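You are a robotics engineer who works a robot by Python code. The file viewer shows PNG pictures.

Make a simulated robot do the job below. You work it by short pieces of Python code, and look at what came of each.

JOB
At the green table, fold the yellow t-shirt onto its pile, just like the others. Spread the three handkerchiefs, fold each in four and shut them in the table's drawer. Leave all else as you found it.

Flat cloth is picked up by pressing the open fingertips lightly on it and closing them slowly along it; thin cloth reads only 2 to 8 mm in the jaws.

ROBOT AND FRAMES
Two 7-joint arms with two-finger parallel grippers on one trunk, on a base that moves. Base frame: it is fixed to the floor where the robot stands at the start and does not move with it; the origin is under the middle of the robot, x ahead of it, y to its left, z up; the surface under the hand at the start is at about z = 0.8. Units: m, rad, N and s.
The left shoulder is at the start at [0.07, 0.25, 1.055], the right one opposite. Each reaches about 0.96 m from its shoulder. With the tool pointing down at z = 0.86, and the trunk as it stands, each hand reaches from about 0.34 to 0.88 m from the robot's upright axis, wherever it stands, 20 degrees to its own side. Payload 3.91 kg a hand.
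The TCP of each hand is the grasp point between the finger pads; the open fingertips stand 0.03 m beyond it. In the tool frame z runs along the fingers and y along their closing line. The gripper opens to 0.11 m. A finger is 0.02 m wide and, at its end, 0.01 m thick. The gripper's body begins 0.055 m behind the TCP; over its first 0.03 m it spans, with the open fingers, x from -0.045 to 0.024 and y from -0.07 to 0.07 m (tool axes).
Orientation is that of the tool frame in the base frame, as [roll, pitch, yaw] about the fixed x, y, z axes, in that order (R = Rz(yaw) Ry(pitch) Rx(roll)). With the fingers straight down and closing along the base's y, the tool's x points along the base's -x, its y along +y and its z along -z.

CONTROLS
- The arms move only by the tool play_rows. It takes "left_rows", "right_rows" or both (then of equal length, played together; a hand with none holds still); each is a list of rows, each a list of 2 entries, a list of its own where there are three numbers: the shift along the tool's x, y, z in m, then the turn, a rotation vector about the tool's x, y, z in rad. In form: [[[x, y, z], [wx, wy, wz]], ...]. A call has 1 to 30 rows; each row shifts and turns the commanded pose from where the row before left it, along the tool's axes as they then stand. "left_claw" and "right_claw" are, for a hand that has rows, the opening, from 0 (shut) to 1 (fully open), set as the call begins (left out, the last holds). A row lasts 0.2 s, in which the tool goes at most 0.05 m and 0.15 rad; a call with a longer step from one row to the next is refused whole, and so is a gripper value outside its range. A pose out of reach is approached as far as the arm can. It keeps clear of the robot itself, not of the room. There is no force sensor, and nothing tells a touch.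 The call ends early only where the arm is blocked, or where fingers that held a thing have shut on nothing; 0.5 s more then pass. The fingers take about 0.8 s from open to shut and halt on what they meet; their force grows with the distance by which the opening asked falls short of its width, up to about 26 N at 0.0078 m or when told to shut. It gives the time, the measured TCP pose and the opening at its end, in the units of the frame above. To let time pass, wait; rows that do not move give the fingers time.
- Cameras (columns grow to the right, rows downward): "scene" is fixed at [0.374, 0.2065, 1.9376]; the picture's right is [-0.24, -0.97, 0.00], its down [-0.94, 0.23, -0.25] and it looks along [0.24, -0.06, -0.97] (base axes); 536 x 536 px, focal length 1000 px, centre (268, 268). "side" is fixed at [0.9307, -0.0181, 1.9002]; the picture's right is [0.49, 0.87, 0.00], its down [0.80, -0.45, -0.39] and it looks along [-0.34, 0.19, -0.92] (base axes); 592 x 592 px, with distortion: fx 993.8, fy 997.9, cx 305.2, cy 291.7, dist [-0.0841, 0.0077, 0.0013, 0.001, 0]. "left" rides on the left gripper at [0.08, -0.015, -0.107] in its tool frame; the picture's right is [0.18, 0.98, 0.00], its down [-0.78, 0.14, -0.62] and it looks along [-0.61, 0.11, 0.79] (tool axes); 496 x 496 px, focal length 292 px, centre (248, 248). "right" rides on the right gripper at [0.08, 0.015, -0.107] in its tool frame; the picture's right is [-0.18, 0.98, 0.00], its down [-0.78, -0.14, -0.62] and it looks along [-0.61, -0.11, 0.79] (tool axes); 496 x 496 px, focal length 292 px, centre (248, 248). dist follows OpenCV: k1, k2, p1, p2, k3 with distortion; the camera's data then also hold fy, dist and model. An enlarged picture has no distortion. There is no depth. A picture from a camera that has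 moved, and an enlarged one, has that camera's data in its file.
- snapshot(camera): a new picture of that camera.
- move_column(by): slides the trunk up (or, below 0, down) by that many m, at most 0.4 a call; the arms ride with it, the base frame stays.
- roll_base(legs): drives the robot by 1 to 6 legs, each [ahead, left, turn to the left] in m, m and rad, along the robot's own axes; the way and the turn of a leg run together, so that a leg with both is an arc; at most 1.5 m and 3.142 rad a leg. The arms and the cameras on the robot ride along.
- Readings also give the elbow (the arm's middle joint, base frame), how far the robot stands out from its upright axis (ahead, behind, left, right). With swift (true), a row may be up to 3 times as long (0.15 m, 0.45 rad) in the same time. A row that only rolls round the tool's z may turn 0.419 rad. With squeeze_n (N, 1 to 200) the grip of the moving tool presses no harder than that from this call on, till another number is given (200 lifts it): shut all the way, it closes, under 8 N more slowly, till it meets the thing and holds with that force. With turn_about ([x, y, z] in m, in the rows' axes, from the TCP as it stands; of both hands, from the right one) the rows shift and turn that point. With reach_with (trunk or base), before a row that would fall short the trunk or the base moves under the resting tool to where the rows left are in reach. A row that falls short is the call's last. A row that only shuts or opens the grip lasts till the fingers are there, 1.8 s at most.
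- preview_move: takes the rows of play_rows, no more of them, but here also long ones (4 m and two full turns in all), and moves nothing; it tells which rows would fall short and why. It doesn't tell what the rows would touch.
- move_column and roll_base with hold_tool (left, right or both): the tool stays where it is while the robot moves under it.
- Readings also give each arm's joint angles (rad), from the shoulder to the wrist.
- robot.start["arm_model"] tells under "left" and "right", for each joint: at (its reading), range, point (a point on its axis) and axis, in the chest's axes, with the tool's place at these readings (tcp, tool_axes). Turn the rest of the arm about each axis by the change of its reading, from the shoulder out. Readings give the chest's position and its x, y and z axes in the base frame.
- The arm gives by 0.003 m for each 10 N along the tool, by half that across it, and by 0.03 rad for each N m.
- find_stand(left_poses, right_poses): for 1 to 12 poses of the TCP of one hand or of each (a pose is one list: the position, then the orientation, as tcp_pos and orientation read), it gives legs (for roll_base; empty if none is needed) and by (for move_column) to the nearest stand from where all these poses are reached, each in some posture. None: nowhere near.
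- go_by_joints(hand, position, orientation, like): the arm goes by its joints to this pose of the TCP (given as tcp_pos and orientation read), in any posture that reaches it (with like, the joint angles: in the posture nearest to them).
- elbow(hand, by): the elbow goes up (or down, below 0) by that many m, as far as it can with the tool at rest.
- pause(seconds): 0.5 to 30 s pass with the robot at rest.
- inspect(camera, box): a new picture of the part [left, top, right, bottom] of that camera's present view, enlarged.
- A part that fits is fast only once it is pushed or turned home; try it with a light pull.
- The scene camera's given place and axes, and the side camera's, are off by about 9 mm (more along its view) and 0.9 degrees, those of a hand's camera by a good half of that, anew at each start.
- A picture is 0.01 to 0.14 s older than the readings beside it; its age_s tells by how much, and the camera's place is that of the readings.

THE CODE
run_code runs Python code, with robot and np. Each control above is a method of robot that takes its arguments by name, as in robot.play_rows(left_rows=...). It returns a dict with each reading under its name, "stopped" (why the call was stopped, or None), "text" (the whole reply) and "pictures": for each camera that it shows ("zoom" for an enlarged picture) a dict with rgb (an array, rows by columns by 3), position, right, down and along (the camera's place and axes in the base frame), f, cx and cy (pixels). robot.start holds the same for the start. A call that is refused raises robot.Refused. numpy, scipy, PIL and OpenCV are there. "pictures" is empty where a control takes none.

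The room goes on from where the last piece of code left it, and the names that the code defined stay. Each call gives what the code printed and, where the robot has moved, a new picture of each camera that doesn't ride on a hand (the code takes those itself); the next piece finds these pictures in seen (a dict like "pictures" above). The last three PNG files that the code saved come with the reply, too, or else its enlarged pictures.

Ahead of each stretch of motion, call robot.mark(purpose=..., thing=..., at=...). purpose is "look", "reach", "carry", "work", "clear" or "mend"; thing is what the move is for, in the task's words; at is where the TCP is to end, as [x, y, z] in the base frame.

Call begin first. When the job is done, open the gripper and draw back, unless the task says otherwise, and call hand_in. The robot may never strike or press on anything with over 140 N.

Request:
begin()

```text
The code runs in /workdir/runs/start0.
time_s: 0.0
left_tcp_pos: [0.511, 0.3315, 1.0219]
left_orientation: [-3.136, -0.007, 3.14]
left_grip_width: 0.11
left_joint angles: [2.11, 1.073, -1.806, 1.927, 1.897, -1.709, 0.846]
left_elbow: [0.2509, 0.5921, 1.1577]
right_tcp_pos: [0.6803, -0.1005, 0.9687]
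right_orientation: [-3.136, 0.009, 3.14]
right_grip_width: 0.11
right_joint angles: [1.71, 0.394, -1.511, 1.328, -1.485, 1.707, -2.197]
right_elbow: [0.4432, -0.385, 1.108]
trunk travel left (down, up): [-0.49, 0.45]
robot x, y, heading: [-0.0001, 0.0035, 0.002]
stands out: [0.73, 0.29, 0.67, 0.46]
chest position: [0.0043, 0.0011, 1.0545]
chest axes: [[1.0, 0.0, -0.0041], [0.0, 1.0, -0.001], [0.0041, 0.001, 1.0]]
at 0 s; pictures: scene, side
```

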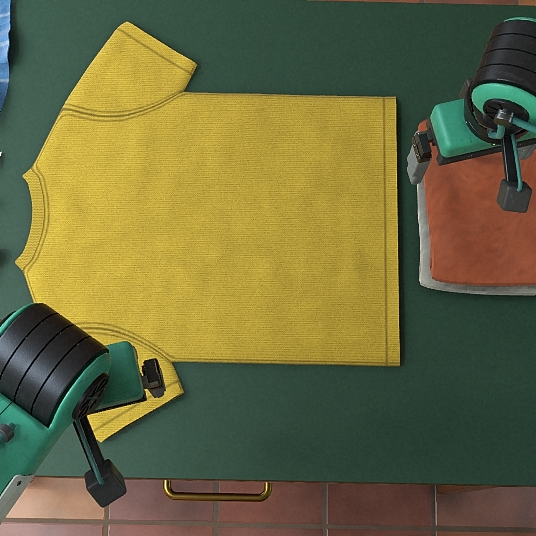

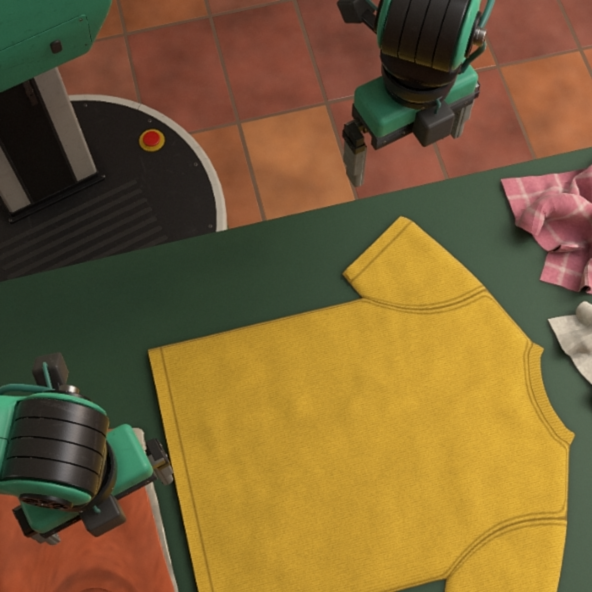

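```python
from PIL import Image
print(robot.start.keys())
print(robot.start['text'])
print(robot.start['arm_model'])
def save(p,name):
    Image.fromarray(p['rgb']).save(name)
P={}
for c in ['left','right','scene','side']:
    r=robot.snapshot(camera=c)
    p=r['pictures'][c]; P[c]=p
    print(c,{k:v for k,v in p.items() if k!='rgb'})
Image.fromarray(P['left']['rgb']).resize((992,992),Image.LANCZOS).save('l.png')
Image.fromarray(P['right']['rgb']).resize((992,992),Image.LANCZOS).save('r.png')
```

```text
dict_keys(['stopped', 'text', 'time_s', 'left_tcp_pos', 'left_orientation', 'left_grip_width', 'left_joint angles', 'left_elbow', 'right_tcp_pos', 'right_orientation', 'right_grip_width', 'right_joint angles', 'right_elbow', 'trunk travel left (down, up)', 'robot x, y, heading', 'stands out', 'chest position', 'chest axes', 'pictures', 'arm_model'])
time_s: 0.0
left_tcp_pos: [0.511, 0.3315, 1.0219]
left_orientation: [-3.136, -0.007, 3.14]
left_grip_width: 0.11
left_joint angles: [2.11, 1.073, -1.806, 1.927, 1.897, -1.709, 0.846]
left_elbow: [0.2509, 0.5921, 1.1577]
right_tcp_pos: [0.6803, -0.1005, 0.9687]
right_orientation: [-3.136, 0.009, 3.14]
right_grip_width: 0.11
right_joint angles: [1.71, 0.394, -1.511, 1.328, -1.485, 1.707, -2.197]
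right_elbow: [0.4432, -0.385, 1.108]
trunk travel left (down, up): [-0.49, 0.45]
robot x, y, heading: [-0.0001, 0.0035, 0.002]
stands out: [0.73, 0.29, 0.67, 0.46]
chest position: [0.0043, 0.0011, 1.0545]
chest axes: [[1.0, 0.0, -0.0041], [0.0, 1.0, -0.001], [0.0041, 0.001, 1.0]]
{'left': {'at': [2.10958, 1.07355, -1.80642, 1.92737, 1.89735, -1.7078, 0.84579], 'range': [[-1.15192, 2.96706], [-0.40143, 2.56563], [-2.56563, 2.56563], [0.03491, 2.51327], [-2.86234, 2.86234], [-2.00713, 2.00713], [-3.00197, 3.00197]], 'point': [[0.0657, 0.1734, 0.0008], [0.0657, 0.249, 0.0008], [0.1147, 0.3544, 0.0305], [0.2461, 0.5912, 0.1046], [0.3374, 0.5166, 0.1274], [0.5025, 0.33, 0.1626], [0.5025, 0.3298, 0.1076]], 'axis': [[0.0, -1.0, -0.001], [-0.5166, -0.0008, 0.8562], [-0.4084, -0.8787, -0.2473], [0.3267, 0.1123, -0.9384], [-0.6562, 0.7416, -0.1397], [-0.7491, -0.6625, 0.0017], [-0.0008, 0.0035, 1.0]], 'slides': [False, False, False, False, False, False, False], 'tcp': [0.5026, 0.3293, -0.0274], 'tool_axes': [[-1.0, 0.001, -0.0008], [0.001, 1.0, -0.0035], [0.0008, -0.0035, -1.0]]}, 'right': {'at': [1.71025, 0.39462, -1.51198, 1.32785, -1.4844, 1.70623, -2.19719], 'range': [[-1.15192, 2.96706], [-0.40143, 2.56563], [-2.56563, 2.56563], [0.03491, 2.51327], [-2.86234, 2.86234], [-2.00713, 2.00713], [-3.00197, 3.00197]], 'point': [[0.0657, -0.1754, 0.0004], [0.0657, -0.251, 0.0004], [0.1753, -0.2972, 0.0162], [0.4386, -0.3865, 0.0553], [0.5232, -0.3034, 0.0741], [0.6693, -0.1017, 0.1099], [0.6702, -0.1019, 0.0549]], 'axis': [[0.0, -1.0, -0.001], [0.143, 0.001, -0.9897], [0.9136, -0.3847, 0.1316], [-0.1651, -0.0552, 0.9847], [0.5804, 0.8018, 0.1422], [-0.8087, 0.588, -0.015], [0.0164, -0.003, -0.9999]], 'slides': [False, False, False, False, False, False, False], 'tcp': [0.6724, -0.1023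, -0.0801], 'tool_axes': [[-0.9999, 0.0021, -0.0164], [0.0022, 1.0, -0.0029], [0.0164, -0.003, -0.9999]]}}
left {'position': array([0.4307, 0.317 , 1.1298]), 'right': array([-0.1765,  0.9842, -0.0035]), 'down': array([0.7801, 0.1421, 0.6094]), 'along': array([ 0.6003,  0.1048, -0.7929]), 'f': 291.7, 'cx': 248.0, 'cy': 248.0, 'age_s': 0.035}
right {'position': array([ 0.5998, -0.0851,  1.0752]), 'right': array([ 0.181 ,  0.9835, -0.0027]), 'down': array([ 0.7698, -0.1399,  0.6228]), 'along': array([ 0.6121, -0.1148, -0.7824]), 'f': 291.7, 'cx': 248.0, 'cy': 248.0, 'age_s': 0.047}
scene {'position': array([0.374 , 0.2065, 1.9376]), 'right': array([-0.2409, -0.9705,  0.    ]), 'down': array([-0.9409,  0.2336, -0.2451]), 'along': array([ 0.2379, -0.0591, -0.9695]), 'f': 1000.2, 'cx': 268.0, 'cy': 268.0, 'age_s': 0.049}
side {'position': array([ 0.9307, -0.0181,  1.9002]), 'right': array([0.4903, 0.8715, 0.    ]), 'down': array([ 0.8026, -0.4516, -0.3897]), 'along': array([-0.3397,  0.1911, -0.9209]), 'f': 993.8, 'cx': 305.2, 'cy': 291.7, 'fy': 997.9, 'dist': array([-0.0841,  0.0077,  0.0013,  0.001 ,  0.    ]), 'model': 'radial', 'age_s': 0.078}
at 0 s; pictures: l.png, r.png
```

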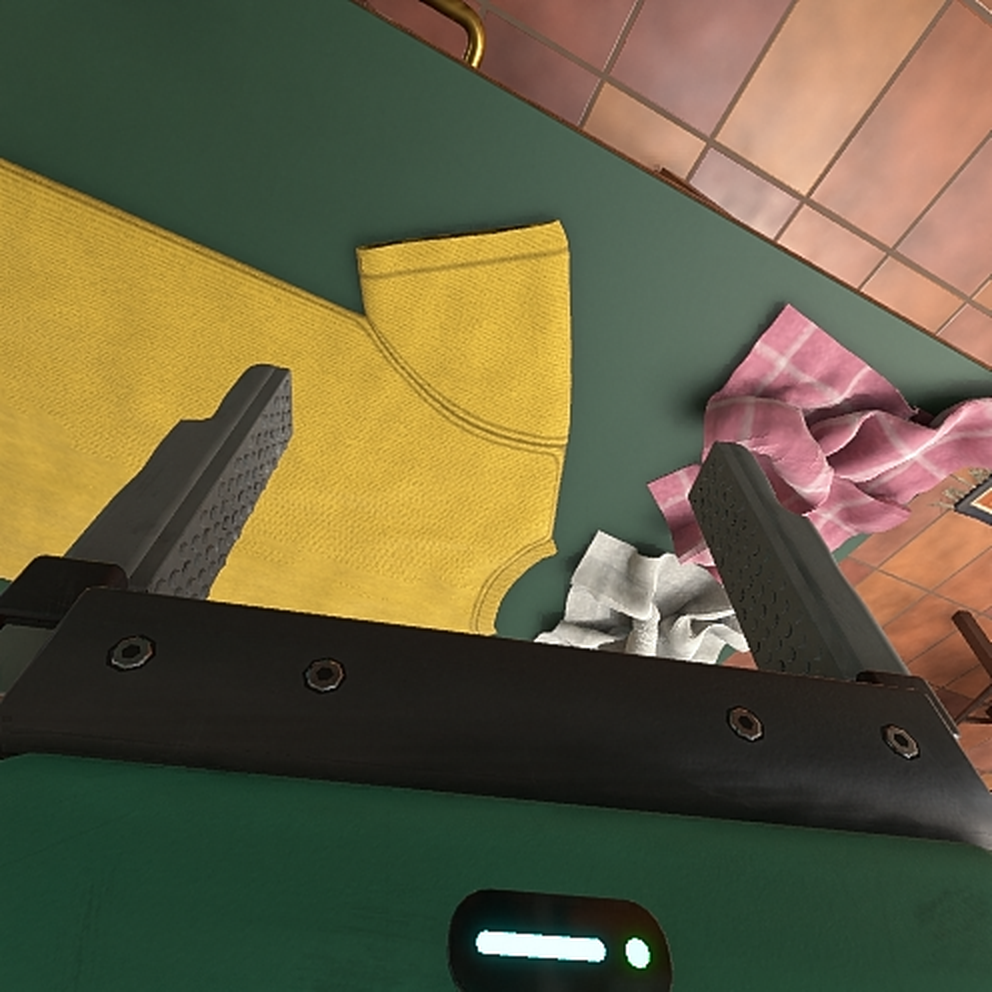

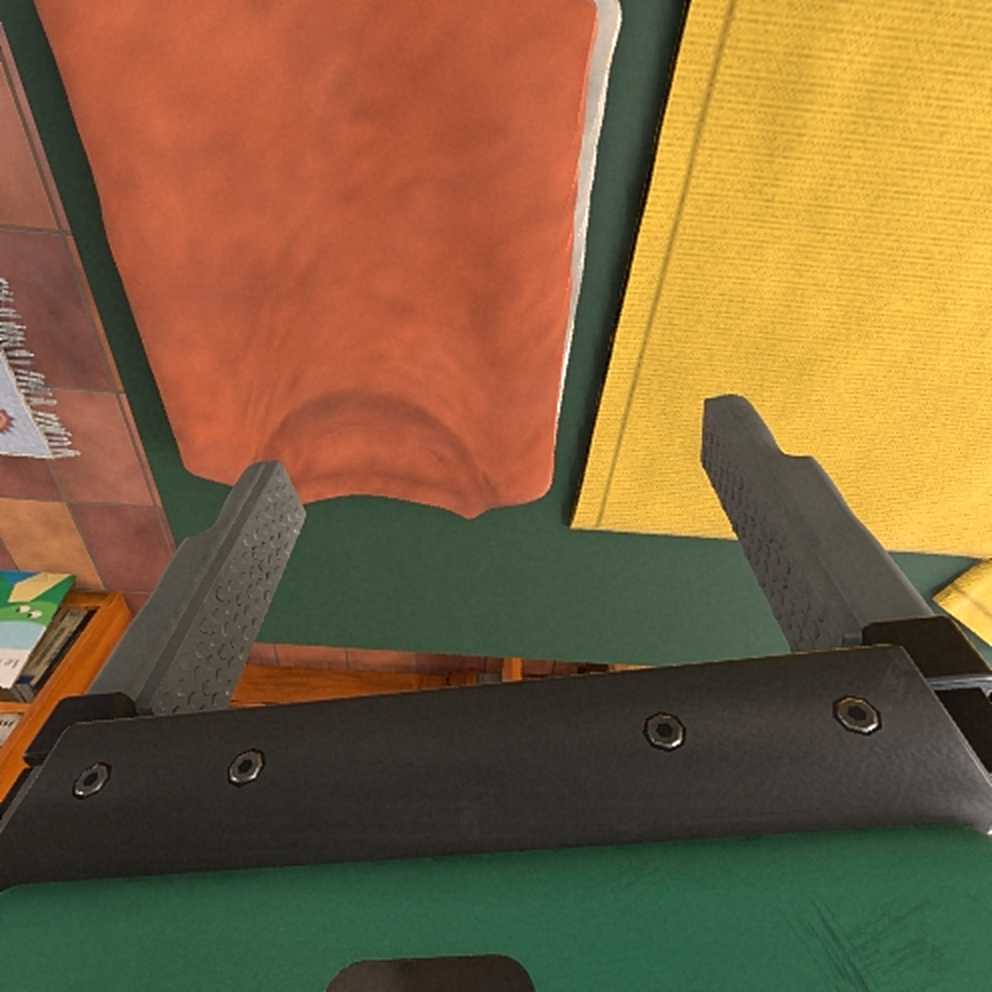

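```python
import cv2
from scipy.spatial.transform import Rotation as Rot
from PIL import ImageDraw
def proj(p,X):
    X=np.asarray(X,float); d=X-p['position']
    x=d@p['right']; y=d@p['down']; z=d@p['along']
    x=x/z; y=y/z
    if 'dist' in p and p['dist'] is not None:
        k1,k2,p1,p2,k3=p['dist']; r2=x*x+y*y; s=1+k1*r2+k2*r2*r2+k3*r2**3
        x,y=x*s+2*p1*x*y+p2*(r2+2*x*x), y*s+p1*(r2+2*y*y)+2*p2*x*y
    u=p['f']*x+p['cx']; v=p.get('fy',p['f'])*y+p['cy']
    u=np.where(z>0,u,-1e4)
    return np.stack([u,v],-1)
def ray(p,uv):
    u,v=uv; x=(u-p['cx'])/p['f']; y=(v-p['cy'])/p.get('fy',p['f'])
    if 'dist' in p and p['dist'] is not None:
        k1,k2,p1,p2,k3=p['dist']; x0,y0=x,y
        for _ in range(10):
            r2=x*x+y*y; s=1+k1*r2+k2*r2*r2+k3*r2**3
            x=(x0-(2*p1*x*y+p2*(r2+2*x*x)))/s; y=(y0-(p1*(r2+2*y*y)+2*p2*x*y))/s
    d=p['along']+x*p['right']+y*p['down']
    return d/np.linalg.norm(d)
def bp(p,uv,z=0.8):
    d=ray(p,uv); return p['position']+d*(z-p['position'][2])/d[2]
def tri(obs):
    A=np.zeros((3,3)); b=np.zeros(3)
    for p,uv in obs:
        d=ray(p,uv); M=np.eye(3)-np.outer(d,d); A+=M; b+=M@p['position']
    X=np.linalg.solve(A,b)
    return X,[float(np.linalg.norm(np.cross(X-p['position'],ray(p,uv)))) for p,uv in obs]
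def ortho(p,xr=(0.3,1.1),yr=(-0.45,0.85),z=0.8,s=900,grid=True):
    xs=np.arange(xr[1],xr[0],-1/s); ys=np.arange(yr[1],yr[0],-1/s)
    X,Y=np.meshgrid(xs,ys,indexing='ij')
    uv=proj(p,np.stack([X,Y,np.full_like(X,z)],-1)).astype(np.float32)
    im=cv2.remap(p['rgb'],uv[...,0]-0.5,uv[...,1]-0.5,cv2.INTER_CUBIC)
    im=Image.fromarray(im)
    if grid:
        d=ImageDraw.Draw(im,'RGBA')
        for x in np.arange(np.ceil(xr[0]*10)/10,xr[1],0.1):
            r=(xr[1]-x)*s; d.line([(0,r),(im.width,r)],fill=(255,255,255,70)); d.text((2,r),f'{x:.1f}',fill='white')
        for y in np.arange(np.ceil(yr[0]*10)/10,yr[1],0.1):
            c=(yr[1]-y)*s; d.line([(c,0),(c,im.height)],fill=(255,255,255,70)); d.text((c+2,2),f'{y:.1f}',fill='white')
    return im
a=ortho(P['scene']); b=ortho(P['side']); 
a.save('a.png'); b.save('b.png')
l=np.array(ortho(P['left'])); r=np.array(ortho(P['right']))
l[:,650:]=r[:,650:]
Image.fromarray(l).save('c.png')
```

```text
at 0 s; pictures: a.png, b.png, c.png
```

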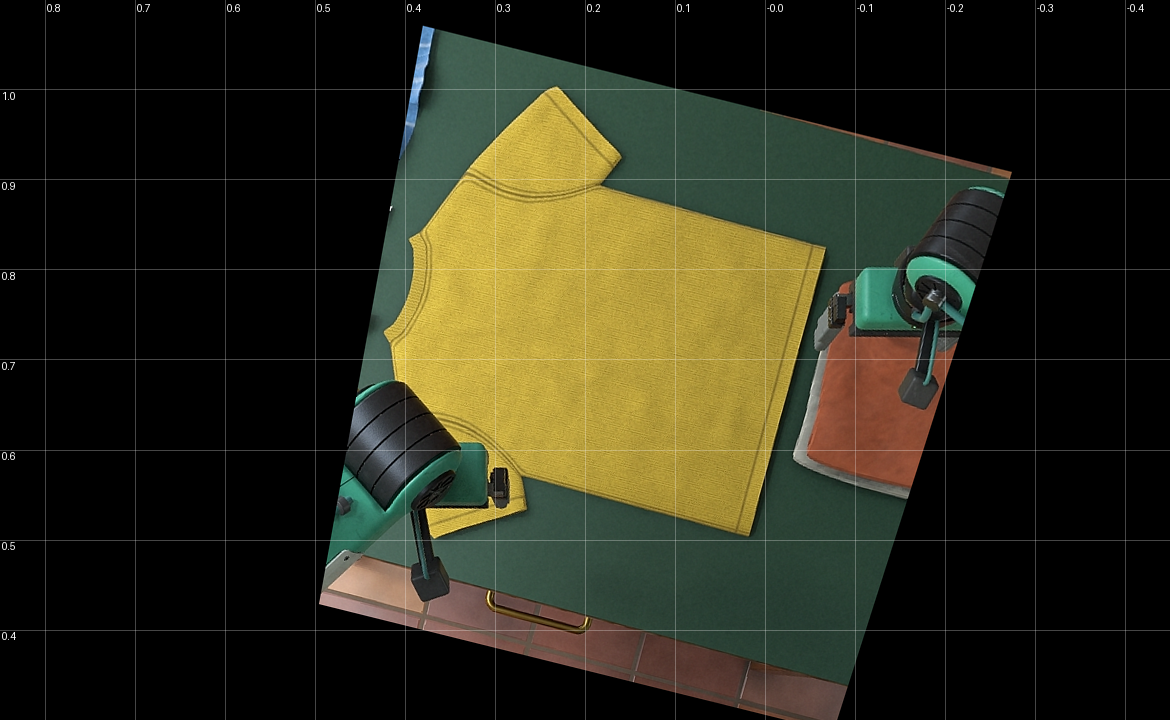

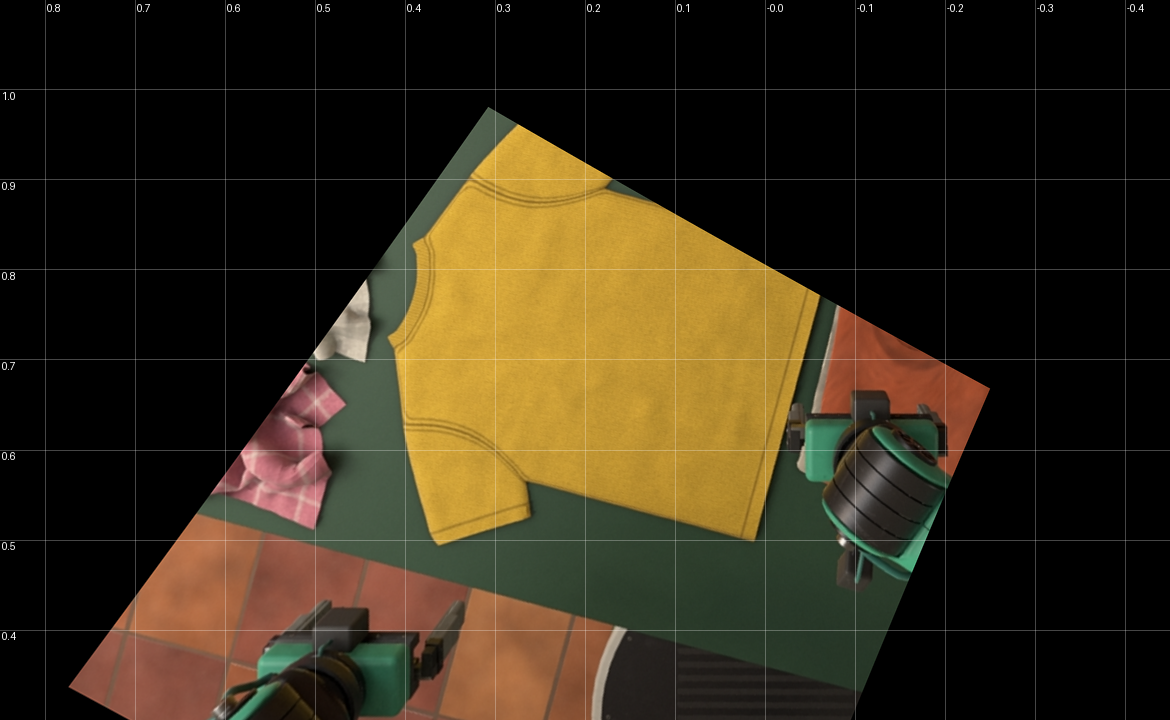

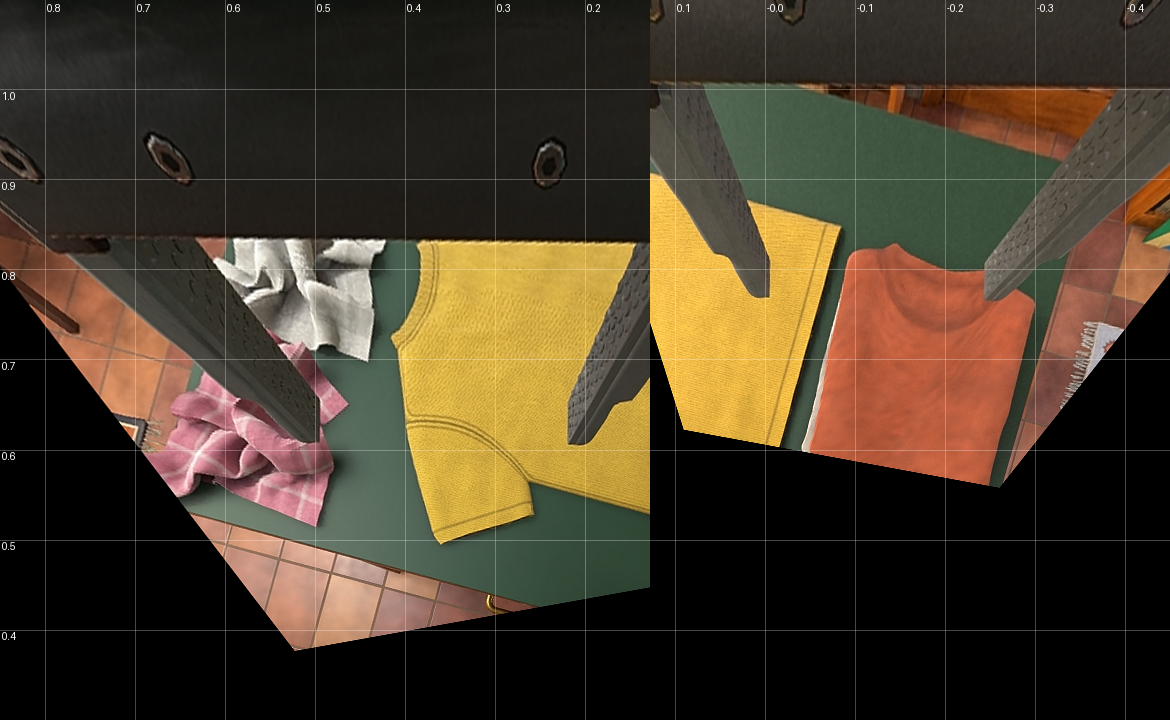

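```python
def zoom(cam,box,name=None,up=1):
    r=robot.inspect(camera=cam,box=box); p=r['pictures']['zoom']
    if name:
        im=Image.fromarray(p['rgb']); im=im.resize((int(im.width*up),int(im.height*up)),Image.LANCZOS); im.save(name)
    return p
z1=zoom('side',[470,310,592,470],'a.png',1.5)
z2=zoom('scene',[396,150,536,310],'b.png',1.5)
z3=zoom('right',[0,0,330,330],'c.png',1.5)
print({k:v for k,v in z1.items() if k!='rgb'},z1['rgb'].shape)
```

```text
{'position': array([ 0.9307, -0.0181,  1.9002]), 'right': array([0.4903, 0.8715, 0.    ]), 'down': array([ 0.8026, -0.4516, -0.3897]), 'along': array([-0.3397,  0.1911, -0.9209]), 'f': 3659.4, 'cx': -540.5, 'cy': -67.1, 'age_s': 0.078} (592, 592, 3)
at 0 s; pictures: a.png, b.png, c.png
```

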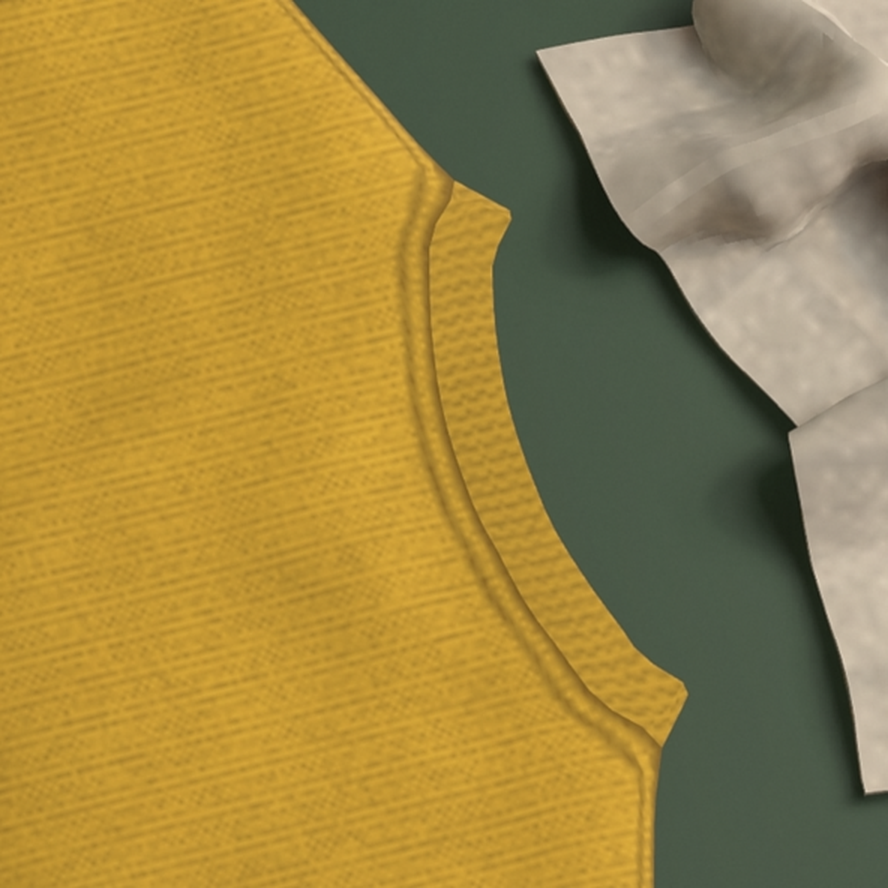

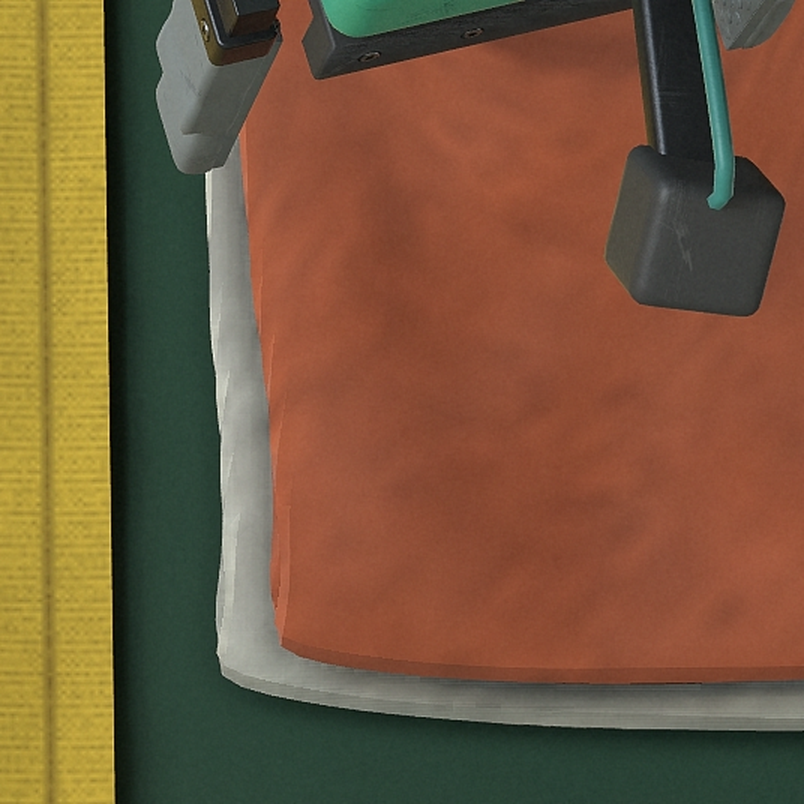

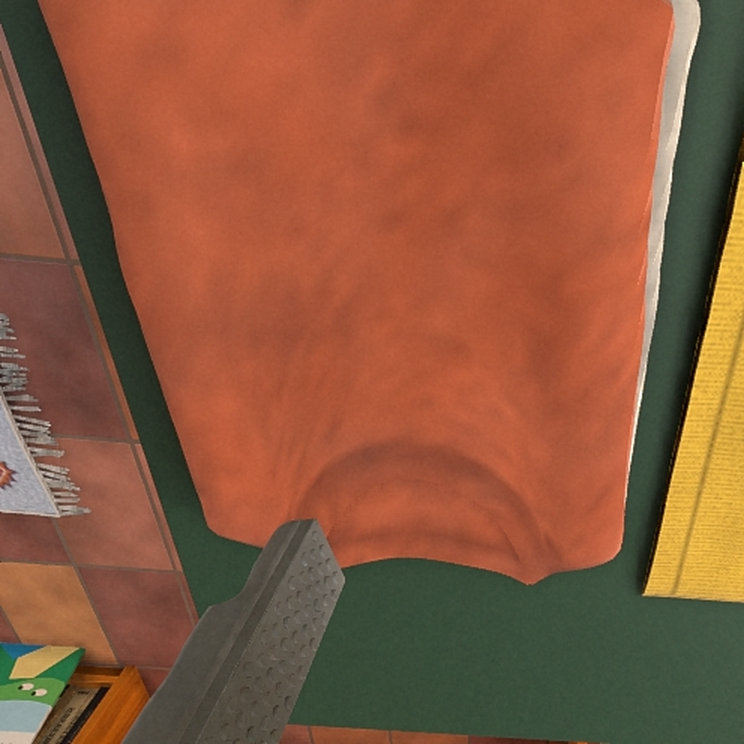

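```python
feat={
 'hemN':{'scene':(400,365.5),'side':(148.5,350)},
 'hemF':{'scene':(396.5,97.5),'right':(285,263.5)},
 'pitN':{'scene':(173,361),'side':(362,297),'left':(183,157.5)},
 'slvN1':{'scene':(184.5,392.5),'side':(342.5,274.5),'left':(178,124.5)},
 'slvN2':{'scene':(102,441.5),'side':(402,215.5),'left':(280,110)},
 'colN':{'scene':(14.5,262),'side':(543.5,349),'left':(278.5,275.5)},
 'colF':{'scene':(22.5,175.5),'side':(574.5,435.5)},
 'pitF':{'scene':(185,92),'side':(445,579),'right':(490,280)},
 'slvF1':{'scene':(197.5,65),'right':(466,299)},
 'wh':{'side':(548.5,319),'left':(299,265)},
 'pk1':{'side':(501,179.5),'left':(394,152)},
 'pk2':{'side':(540,280),'left':(323.5,242)},
}
tiles=[]
Z={}
for n,o in feat.items():
    for c,uv in o.items():
        W=P[c]['rgb'].shape[0]
        im=Image.fromarray(P[c]['rgb']).crop((int(uv[0])-14,int(uv[1])-14,int(uv[0])+14,int(uv[1])+14)).resize((196,196),Image.BICUBIC)
        d=ImageDraw.Draw(im); x=(uv[0]-int(uv[0])+14)*7; y=(uv[1]-int(uv[1])+14)*7
        d.ellipse([x-2,y-2,x+2,y+2],fill='red'); d.text((2,2),n+' '+c,fill='white'); tiles.append(im)
def sheet(tiles,n=6,name='a.png'):
    w,h=tiles[0].size; S=Image.new('RGB',(w*n,h*((len(tiles)+n-1)//n)))
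    for i,t in enumerate(tiles): S.paste(t,((i%n)*w,(i//n)*h))
    S.save(name)
sheet(tiles)
for n,o in feat.items():
    X,e=tri([(P[c],uv) for c,uv in o.items()]); print(n,X.round(4),np.round(e,4))
```

```text
hemN [0.5031 0.0162 0.8068] [0.0034 0.0034]
hemF [ 0.8242 -0.0744  0.8169] [0.0117 0.0117]
pitN [0.5669 0.2661 0.804 ] [0.0058 0.0016 0.0043]
slvN1 [0.53   0.2604 0.8065] [0.0051 0.0014 0.0039]
slvN2 [0.4978 0.3631 0.8067] [0.005  0.0006 0.0045]
colN [0.7283 0.4203 0.799 ] [0.0056 0.0024 0.004 ]
colF [0.8315 0.3918 0.806 ] [0.0031 0.0031]
pitF [0.8957 0.1735 0.8132] [0.0114 0.0046 0.0151]
slvF1 [0.9311 0.152  0.8105] [0.0123 0.0123]
wh [0.6982 0.4431 0.8011] [0.0023 0.0023]
pk1 [0.5143 0.4987 0.804 ] [0.0013 0.0013]
pk2 [0.6512 0.4644 0.8002] [0.0014 0.0014]
at 0 s; pictures: a.png
```

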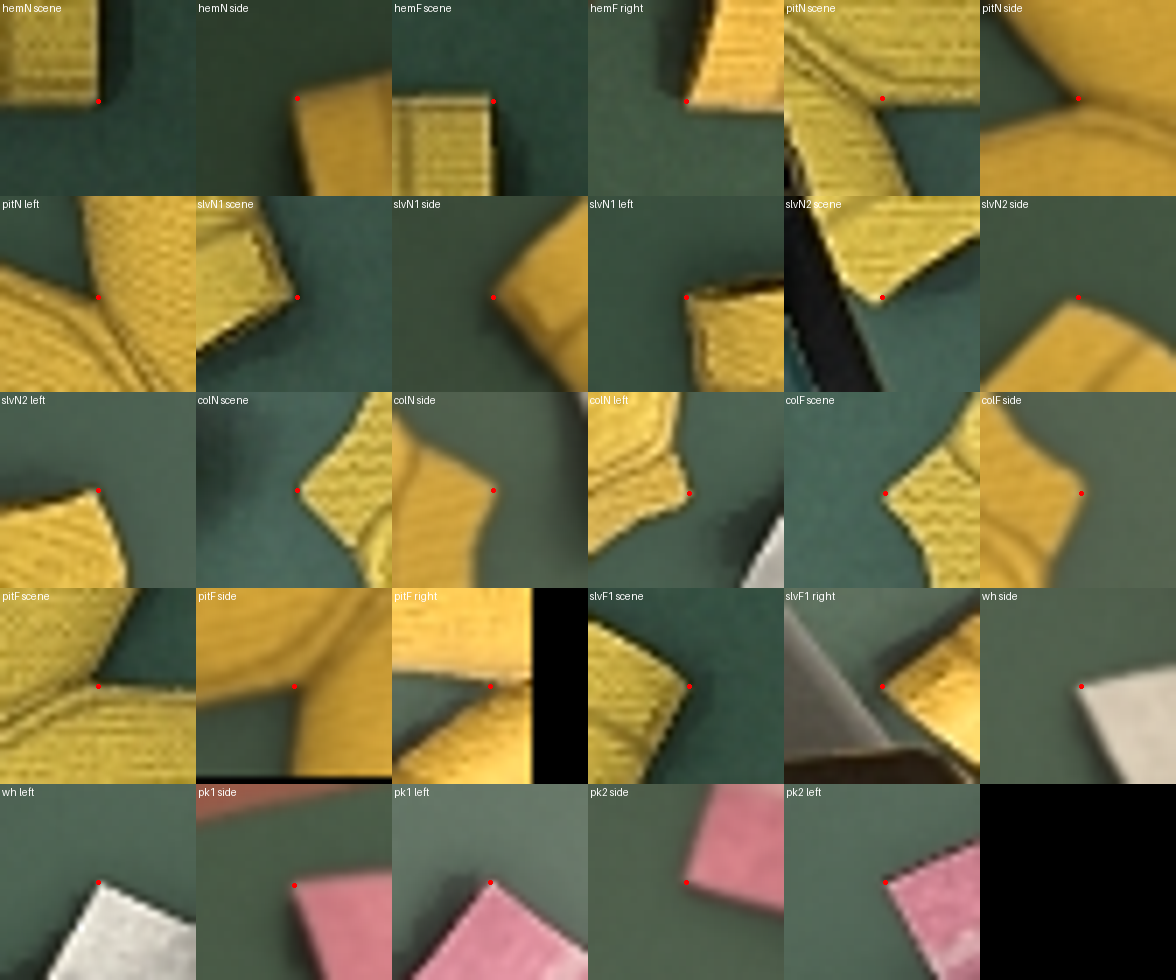

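```python
# table edge
def edge_pts(p,cols,rows):
    out=[]
    im=p['rgb'].astype(float); g=im[...,1]-im[...,0]
    for c in cols:
        s=g[rows[0]:rows[1],c-1:c+2].mean(1); d=np.abs(np.diff(s)); i=d.argmax()
        out.append(bp(p,(c+.5,rows[0]+i+1),0.8))
    return np.array(out)
e=edge_pts(P['scene'],list(range(130,160,6))+list(range(280,430,10)),(465,495))
k=np.polyfit(e[:,1],e[:,0],1); print('scene edge',np.degrees(-np.arctan(k[0])),k)
e=edge_pts(P['side'],list(range(240,330,8))+list(range(380,580,10)),(140,232))
e=e[np.abs(e[:,0]-np.polyval(k,e[:,1]))<0.02]
k=np.polyfit(e[:,1],e[:,0],1); print('side edge',np.degrees(-np.arctan(k[0])),k,len(e))
TH=np.radians(-14.3)
RT=Rot.from_euler('z',TH).as_matrix()
def W(u,v=None,z=None):
    a=np.array(u,float) if v is None else np.array([u,v,z],float)
    return a@RT.T
def T(X): return np.asarray(X,float)@RT
for n,o in feat.items():
    print(n,{c:T(bp(P[c],uv,0.804))[:2].round(3).tolist() for c,uv in o.items()})
print('slvF2',T(bp(P['scene'],(126,21.5),0.804)))
print('handle',tri([(P['scene'],(167,492)),(P['left'],(239,18))]))
```

```text
scene edge -15.068897054078317 [0.26923842 0.36351515]
side edge -16.372355234592412 [0.29379179 0.35319879] 28
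hemN {'scene': [0.484, 0.143], 'side': [0.482, 0.136]}
hemF {'scene': [0.814, 0.139], 'right': [0.839, 0.127]}
pitN {'scene': [0.488, 0.402], 'side': [0.483, 0.397], 'left': [0.48, 0.395]}
slvN1 {'scene': [0.452, 0.388], 'side': [0.448, 0.382], 'left': [0.448, 0.38]}
slvN2 {'scene': [0.396, 0.479], 'side': [0.391, 0.475], 'left': [0.39, 0.472]}
colN {'scene': [0.603, 0.591], 'side': [0.601, 0.584], 'left': [0.596, 0.58]}
colF {'scene': [0.71, 0.589], 'side': [0.708, 0.582]}
pitF {'scene': [0.819, 0.397], 'side': [0.82, 0.391], 'right': [0.849, 0.396]}
slvF1 {'scene': [0.855, 0.383], 'right': [0.886, 0.385]}
wh {'side': [0.567, 0.603], 'left': [0.565, 0.598]}
pk1 {'side': [0.374, 0.612], 'left': [0.375, 0.609]}
pk2 {'side': [0.517, 0.611], 'left': [0.514, 0.607]}
slvF2 [0.91388013 0.47321614 0.804     ]
handle (array([0.42945178, 0.30713036, 0.8133521 ]), [0.0011954667162668992, 0.0011954667162669655])
at 0 s; pictures: none, as the robot has not moved
```

```python
LAST=dict(robot.start)
def upd(r):
    global LAST
    LAST=dict(LAST); LAST.update({k:v for k,v in r.items() if k not in('pictures',)})
    return r
def meas(h,r=None):
    r=r or LAST
    return np.array(r[h+'_tcp_pos']),Rot.from_euler('xyz',r[h+'_orientation'])
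def base_leg(u,v,hd):
    x,y,h=LAST['robot x, y, heading']
    d=W(u,v,0)[:2]-np.array([x,y]); c,s=np.cos(h),np.sin(h)
    b=np.array([c*d[0]+s*d[1],-s*d[0]+c*d[1]]); t=hd-h
    if abs(t)>1e-4:
        V=np.array([[np.sin(t),-(1-np.cos(t))],[1-np.cos(t),np.sin(t)]])/t; b=np.linalg.solve(V,b)
    return [float(b[0]),float(b[1]),float(t)]
def status():
    for h in('left','right'):
        p,R=meas(h); M=RT.T@R.as_matrix()
        print(h,'uvz',T(p).round(4),'x',M[:,0].round(2),'z',M[:,2].round(2),'w',LAST[h+'_grip_width'],'q',LAST[h+'_joint angles'],'elb',T(LAST[h+'_elbow']).round(2))
    x,y,hd=LAST['robot x, y, heading']; print('base',T([x,y,0])[:2].round(3),round(np.degrees(hd-TH),1),'chest z',LAST['chest position'][2],'t',LAST['time_s'],'stopped',LAST['stopped'])
leg=base_leg(0.07,0.31,TH); print(leg)
robot.mark(purpose='reach',thing='yellow t-shirt',at=W(0.59,0.64,1.02).tolist())
r=upd(robot.roll_base(legs=[leg])); print(r['text']); status()
HIST=[('start',P,dict(robot.start))]
def snap(tag,cams=('left','right','scene','side')):
    Q={}
    for c in cams:
        r=robot.snapshot(camera=c); Q[c]=r['pictures'][c]
    HIST.append((tag,Q,dict(LAST))); return Q
P1=snap('p1')
Image.fromarray(P1['left']['rgb']).resize((992,992),Image.LANCZOS).save('l.png')
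Image.fromarray(P1['right']['rgb']).resize((992,992),Image.LANCZOS).save('r.png')
```

```text
[0.10915842214580568, 0.2960878031023927, -0.25158208303518914]
time_s: 2.2
left_tcp_pos: [0.7217, 0.4718, 1.0233]
left_orientation: [-3.138, -0.007, 2.887]
left_grip_width: 0.11
left_joint angles: [2.11, 1.073, -1.806, 1.929, 1.899, -1.709, 0.846]
left_elbow: [0.5371, 0.791, 1.1579]
right_tcp_pos: [0.7782, 0.0114, 0.9696]
right_orientation: [-3.138, 0.008, 2.887]
right_grip_width: 0.11
right_joint angles: [1.71, 0.396, -1.511, 1.33, -1.484, 1.707, -2.197]
right_elbow: [0.4779, -0.2038, 1.1091]
trunk travel left (down, up): [-0.49, 0.45]
robot x, y, heading: [0.145, 0.2796, -0.253]
stands out: [0.73, 0.29, 0.67, 0.46]
chest position: [0.1493, 0.2791, 1.0546]
chest axes: [[0.9683, -0.2496, -0.0034], [0.2496, 0.9683, 0.0005], [0.0032, -0.0014, 1.0]]
left uvz [0.5828 0.6354 1.0233] x [-1.    0.01  0.01] z [-0.01 -0.   -1.  ] w 0.11 q [2.11, 1.073, -1.806, 1.929, 1.899, -1.709, 0.846] elb [0.33 0.9  1.16]
right uvz [0.7513 0.2033 0.9696] x [-1.    0.01 -0.01] z [ 0.01 -0.   -1.  ] w 0.11 q [1.71, 0.396, -1.511, 1.33, -1.484, 1.707, -2.197] elb [ 0.51 -0.08  1.11]
base [0.071 0.307] -0.2 chest z 1.0546 t 2.2 stopped None
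at 2 s; pictures: scene, side, l.png, r.png
```

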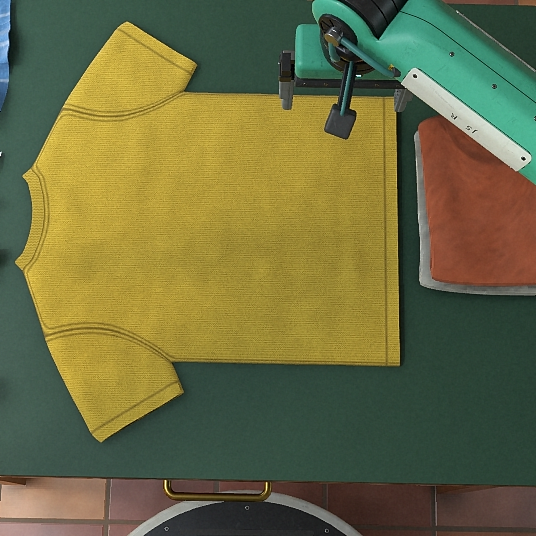

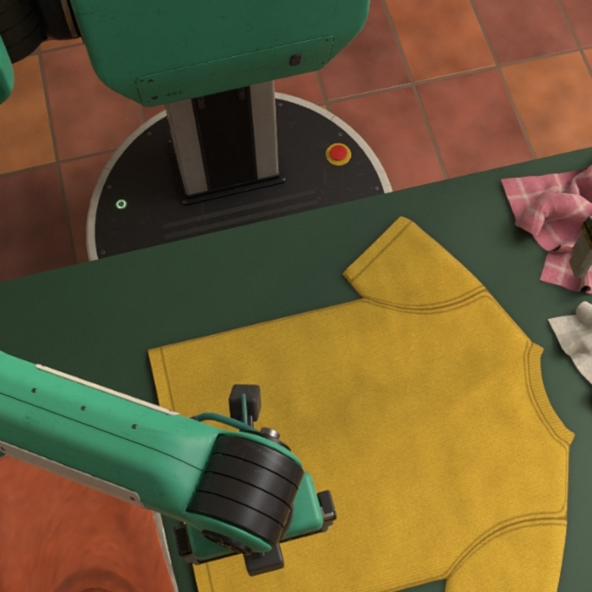

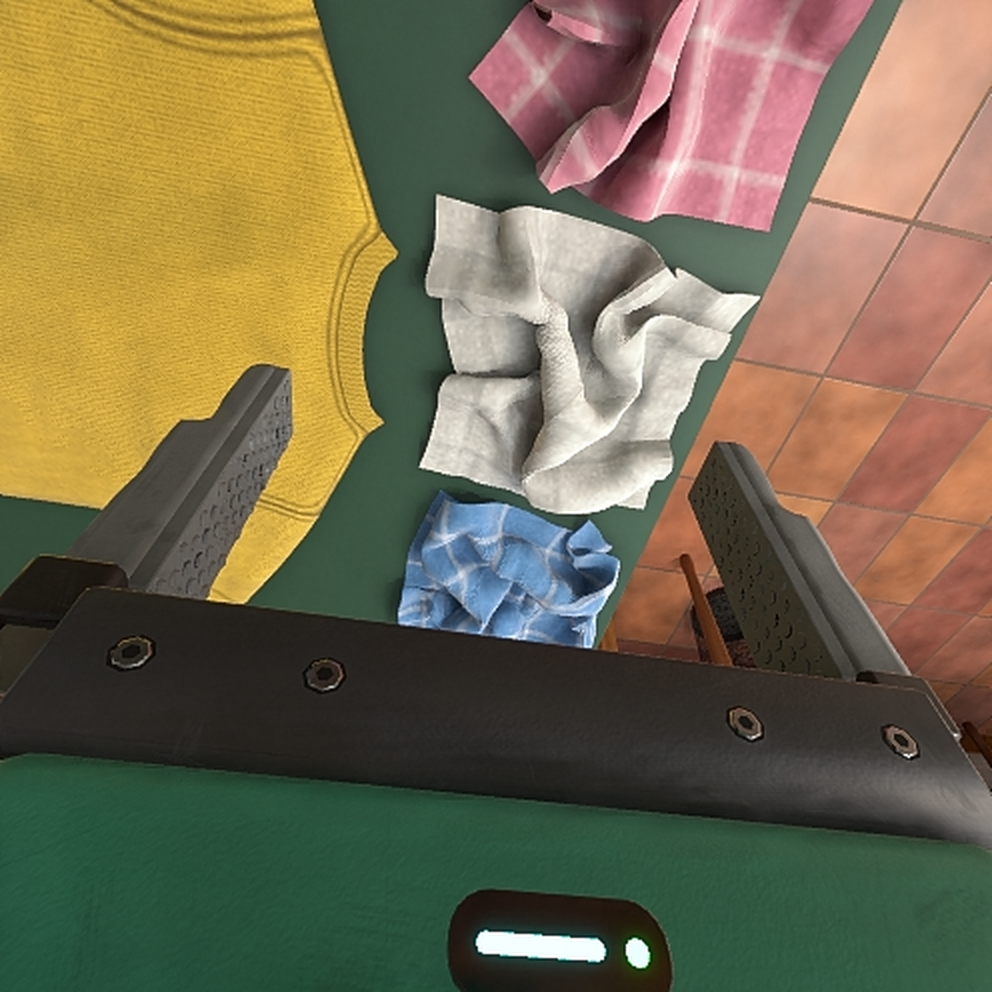

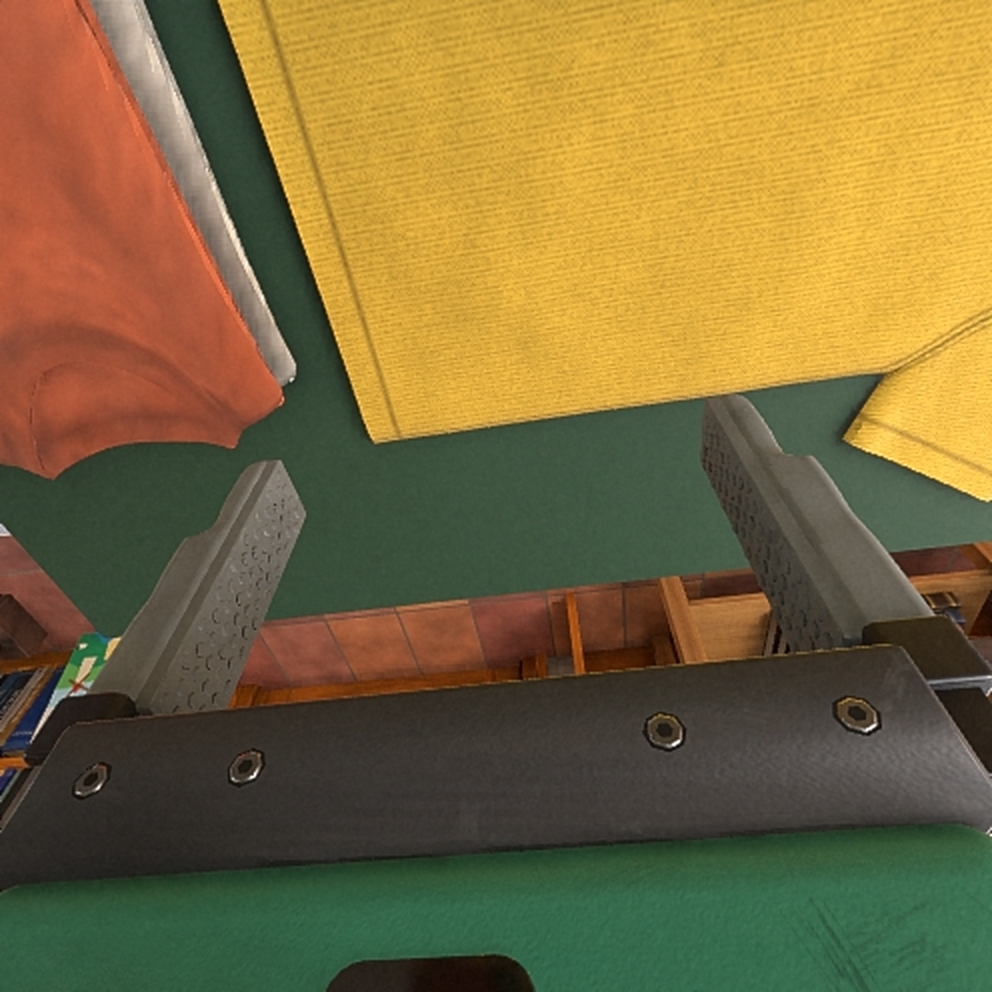

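```python
def tool2w(h,pt,r=None):
    p,R=meas(h,r); return p+R.apply(pt)
tl=[]
for h in ('left','right'):
    for s in(-1,1):
        c=proj(P1[h],tool2w(h,[0.005,s*0.057,0.02])); 
        box=[int(c[0]-45),int(c[1]-45),int(c[0]+45),int(c[1]+45)]
        p=zoom(h,box); im=Image.fromarray(p['rgb']); d=ImageDraw.Draw(im)
        for x in(-.01,.01):
            for y in(.055,.065):
                q=proj(p,tool2w(h,[x,s*y,0.03])); d.ellipse([q[0]-3,q[1]-3,q[0]+3,q[1]+3],fill='red' if y==.055 else 'blue')
        tl.append(im); print(h,s,box,p['f'],p['cx'],p['cy'])
sheet(tl,2,'a.png')
pz=zoom('scene',[270,0,420,150]); im=Image.fromarray(pz['rgb']).resize((1072,1072),Image.LANCZOS); d=ImageDraw.Draw(im)
for s in(-1,1):
  for x in(-.01,.01):
    for y in(.055,.065):
        q=2*proj(pz,tool2w('right',[x,s*y,0.03])); d.ellipse([q[0]-3,q[1]-3,q[0]+3,q[1]+3],fill='red' if y==.055 else 'blue')
im.save('b.png')
```

```text
left -1 [90, 151, 180, 241] 1607.3 870.8 534.6
left 1 [311, 185, 401, 275] 1607.3 -347.2 347.2
right -1 [94, 183, 184, 273] 1607.3 848.7 358.2
right 1 [316, 148, 406, 238] 1607.3 -374.8 551.1
at 2 s; pictures: a.png, b.png
```

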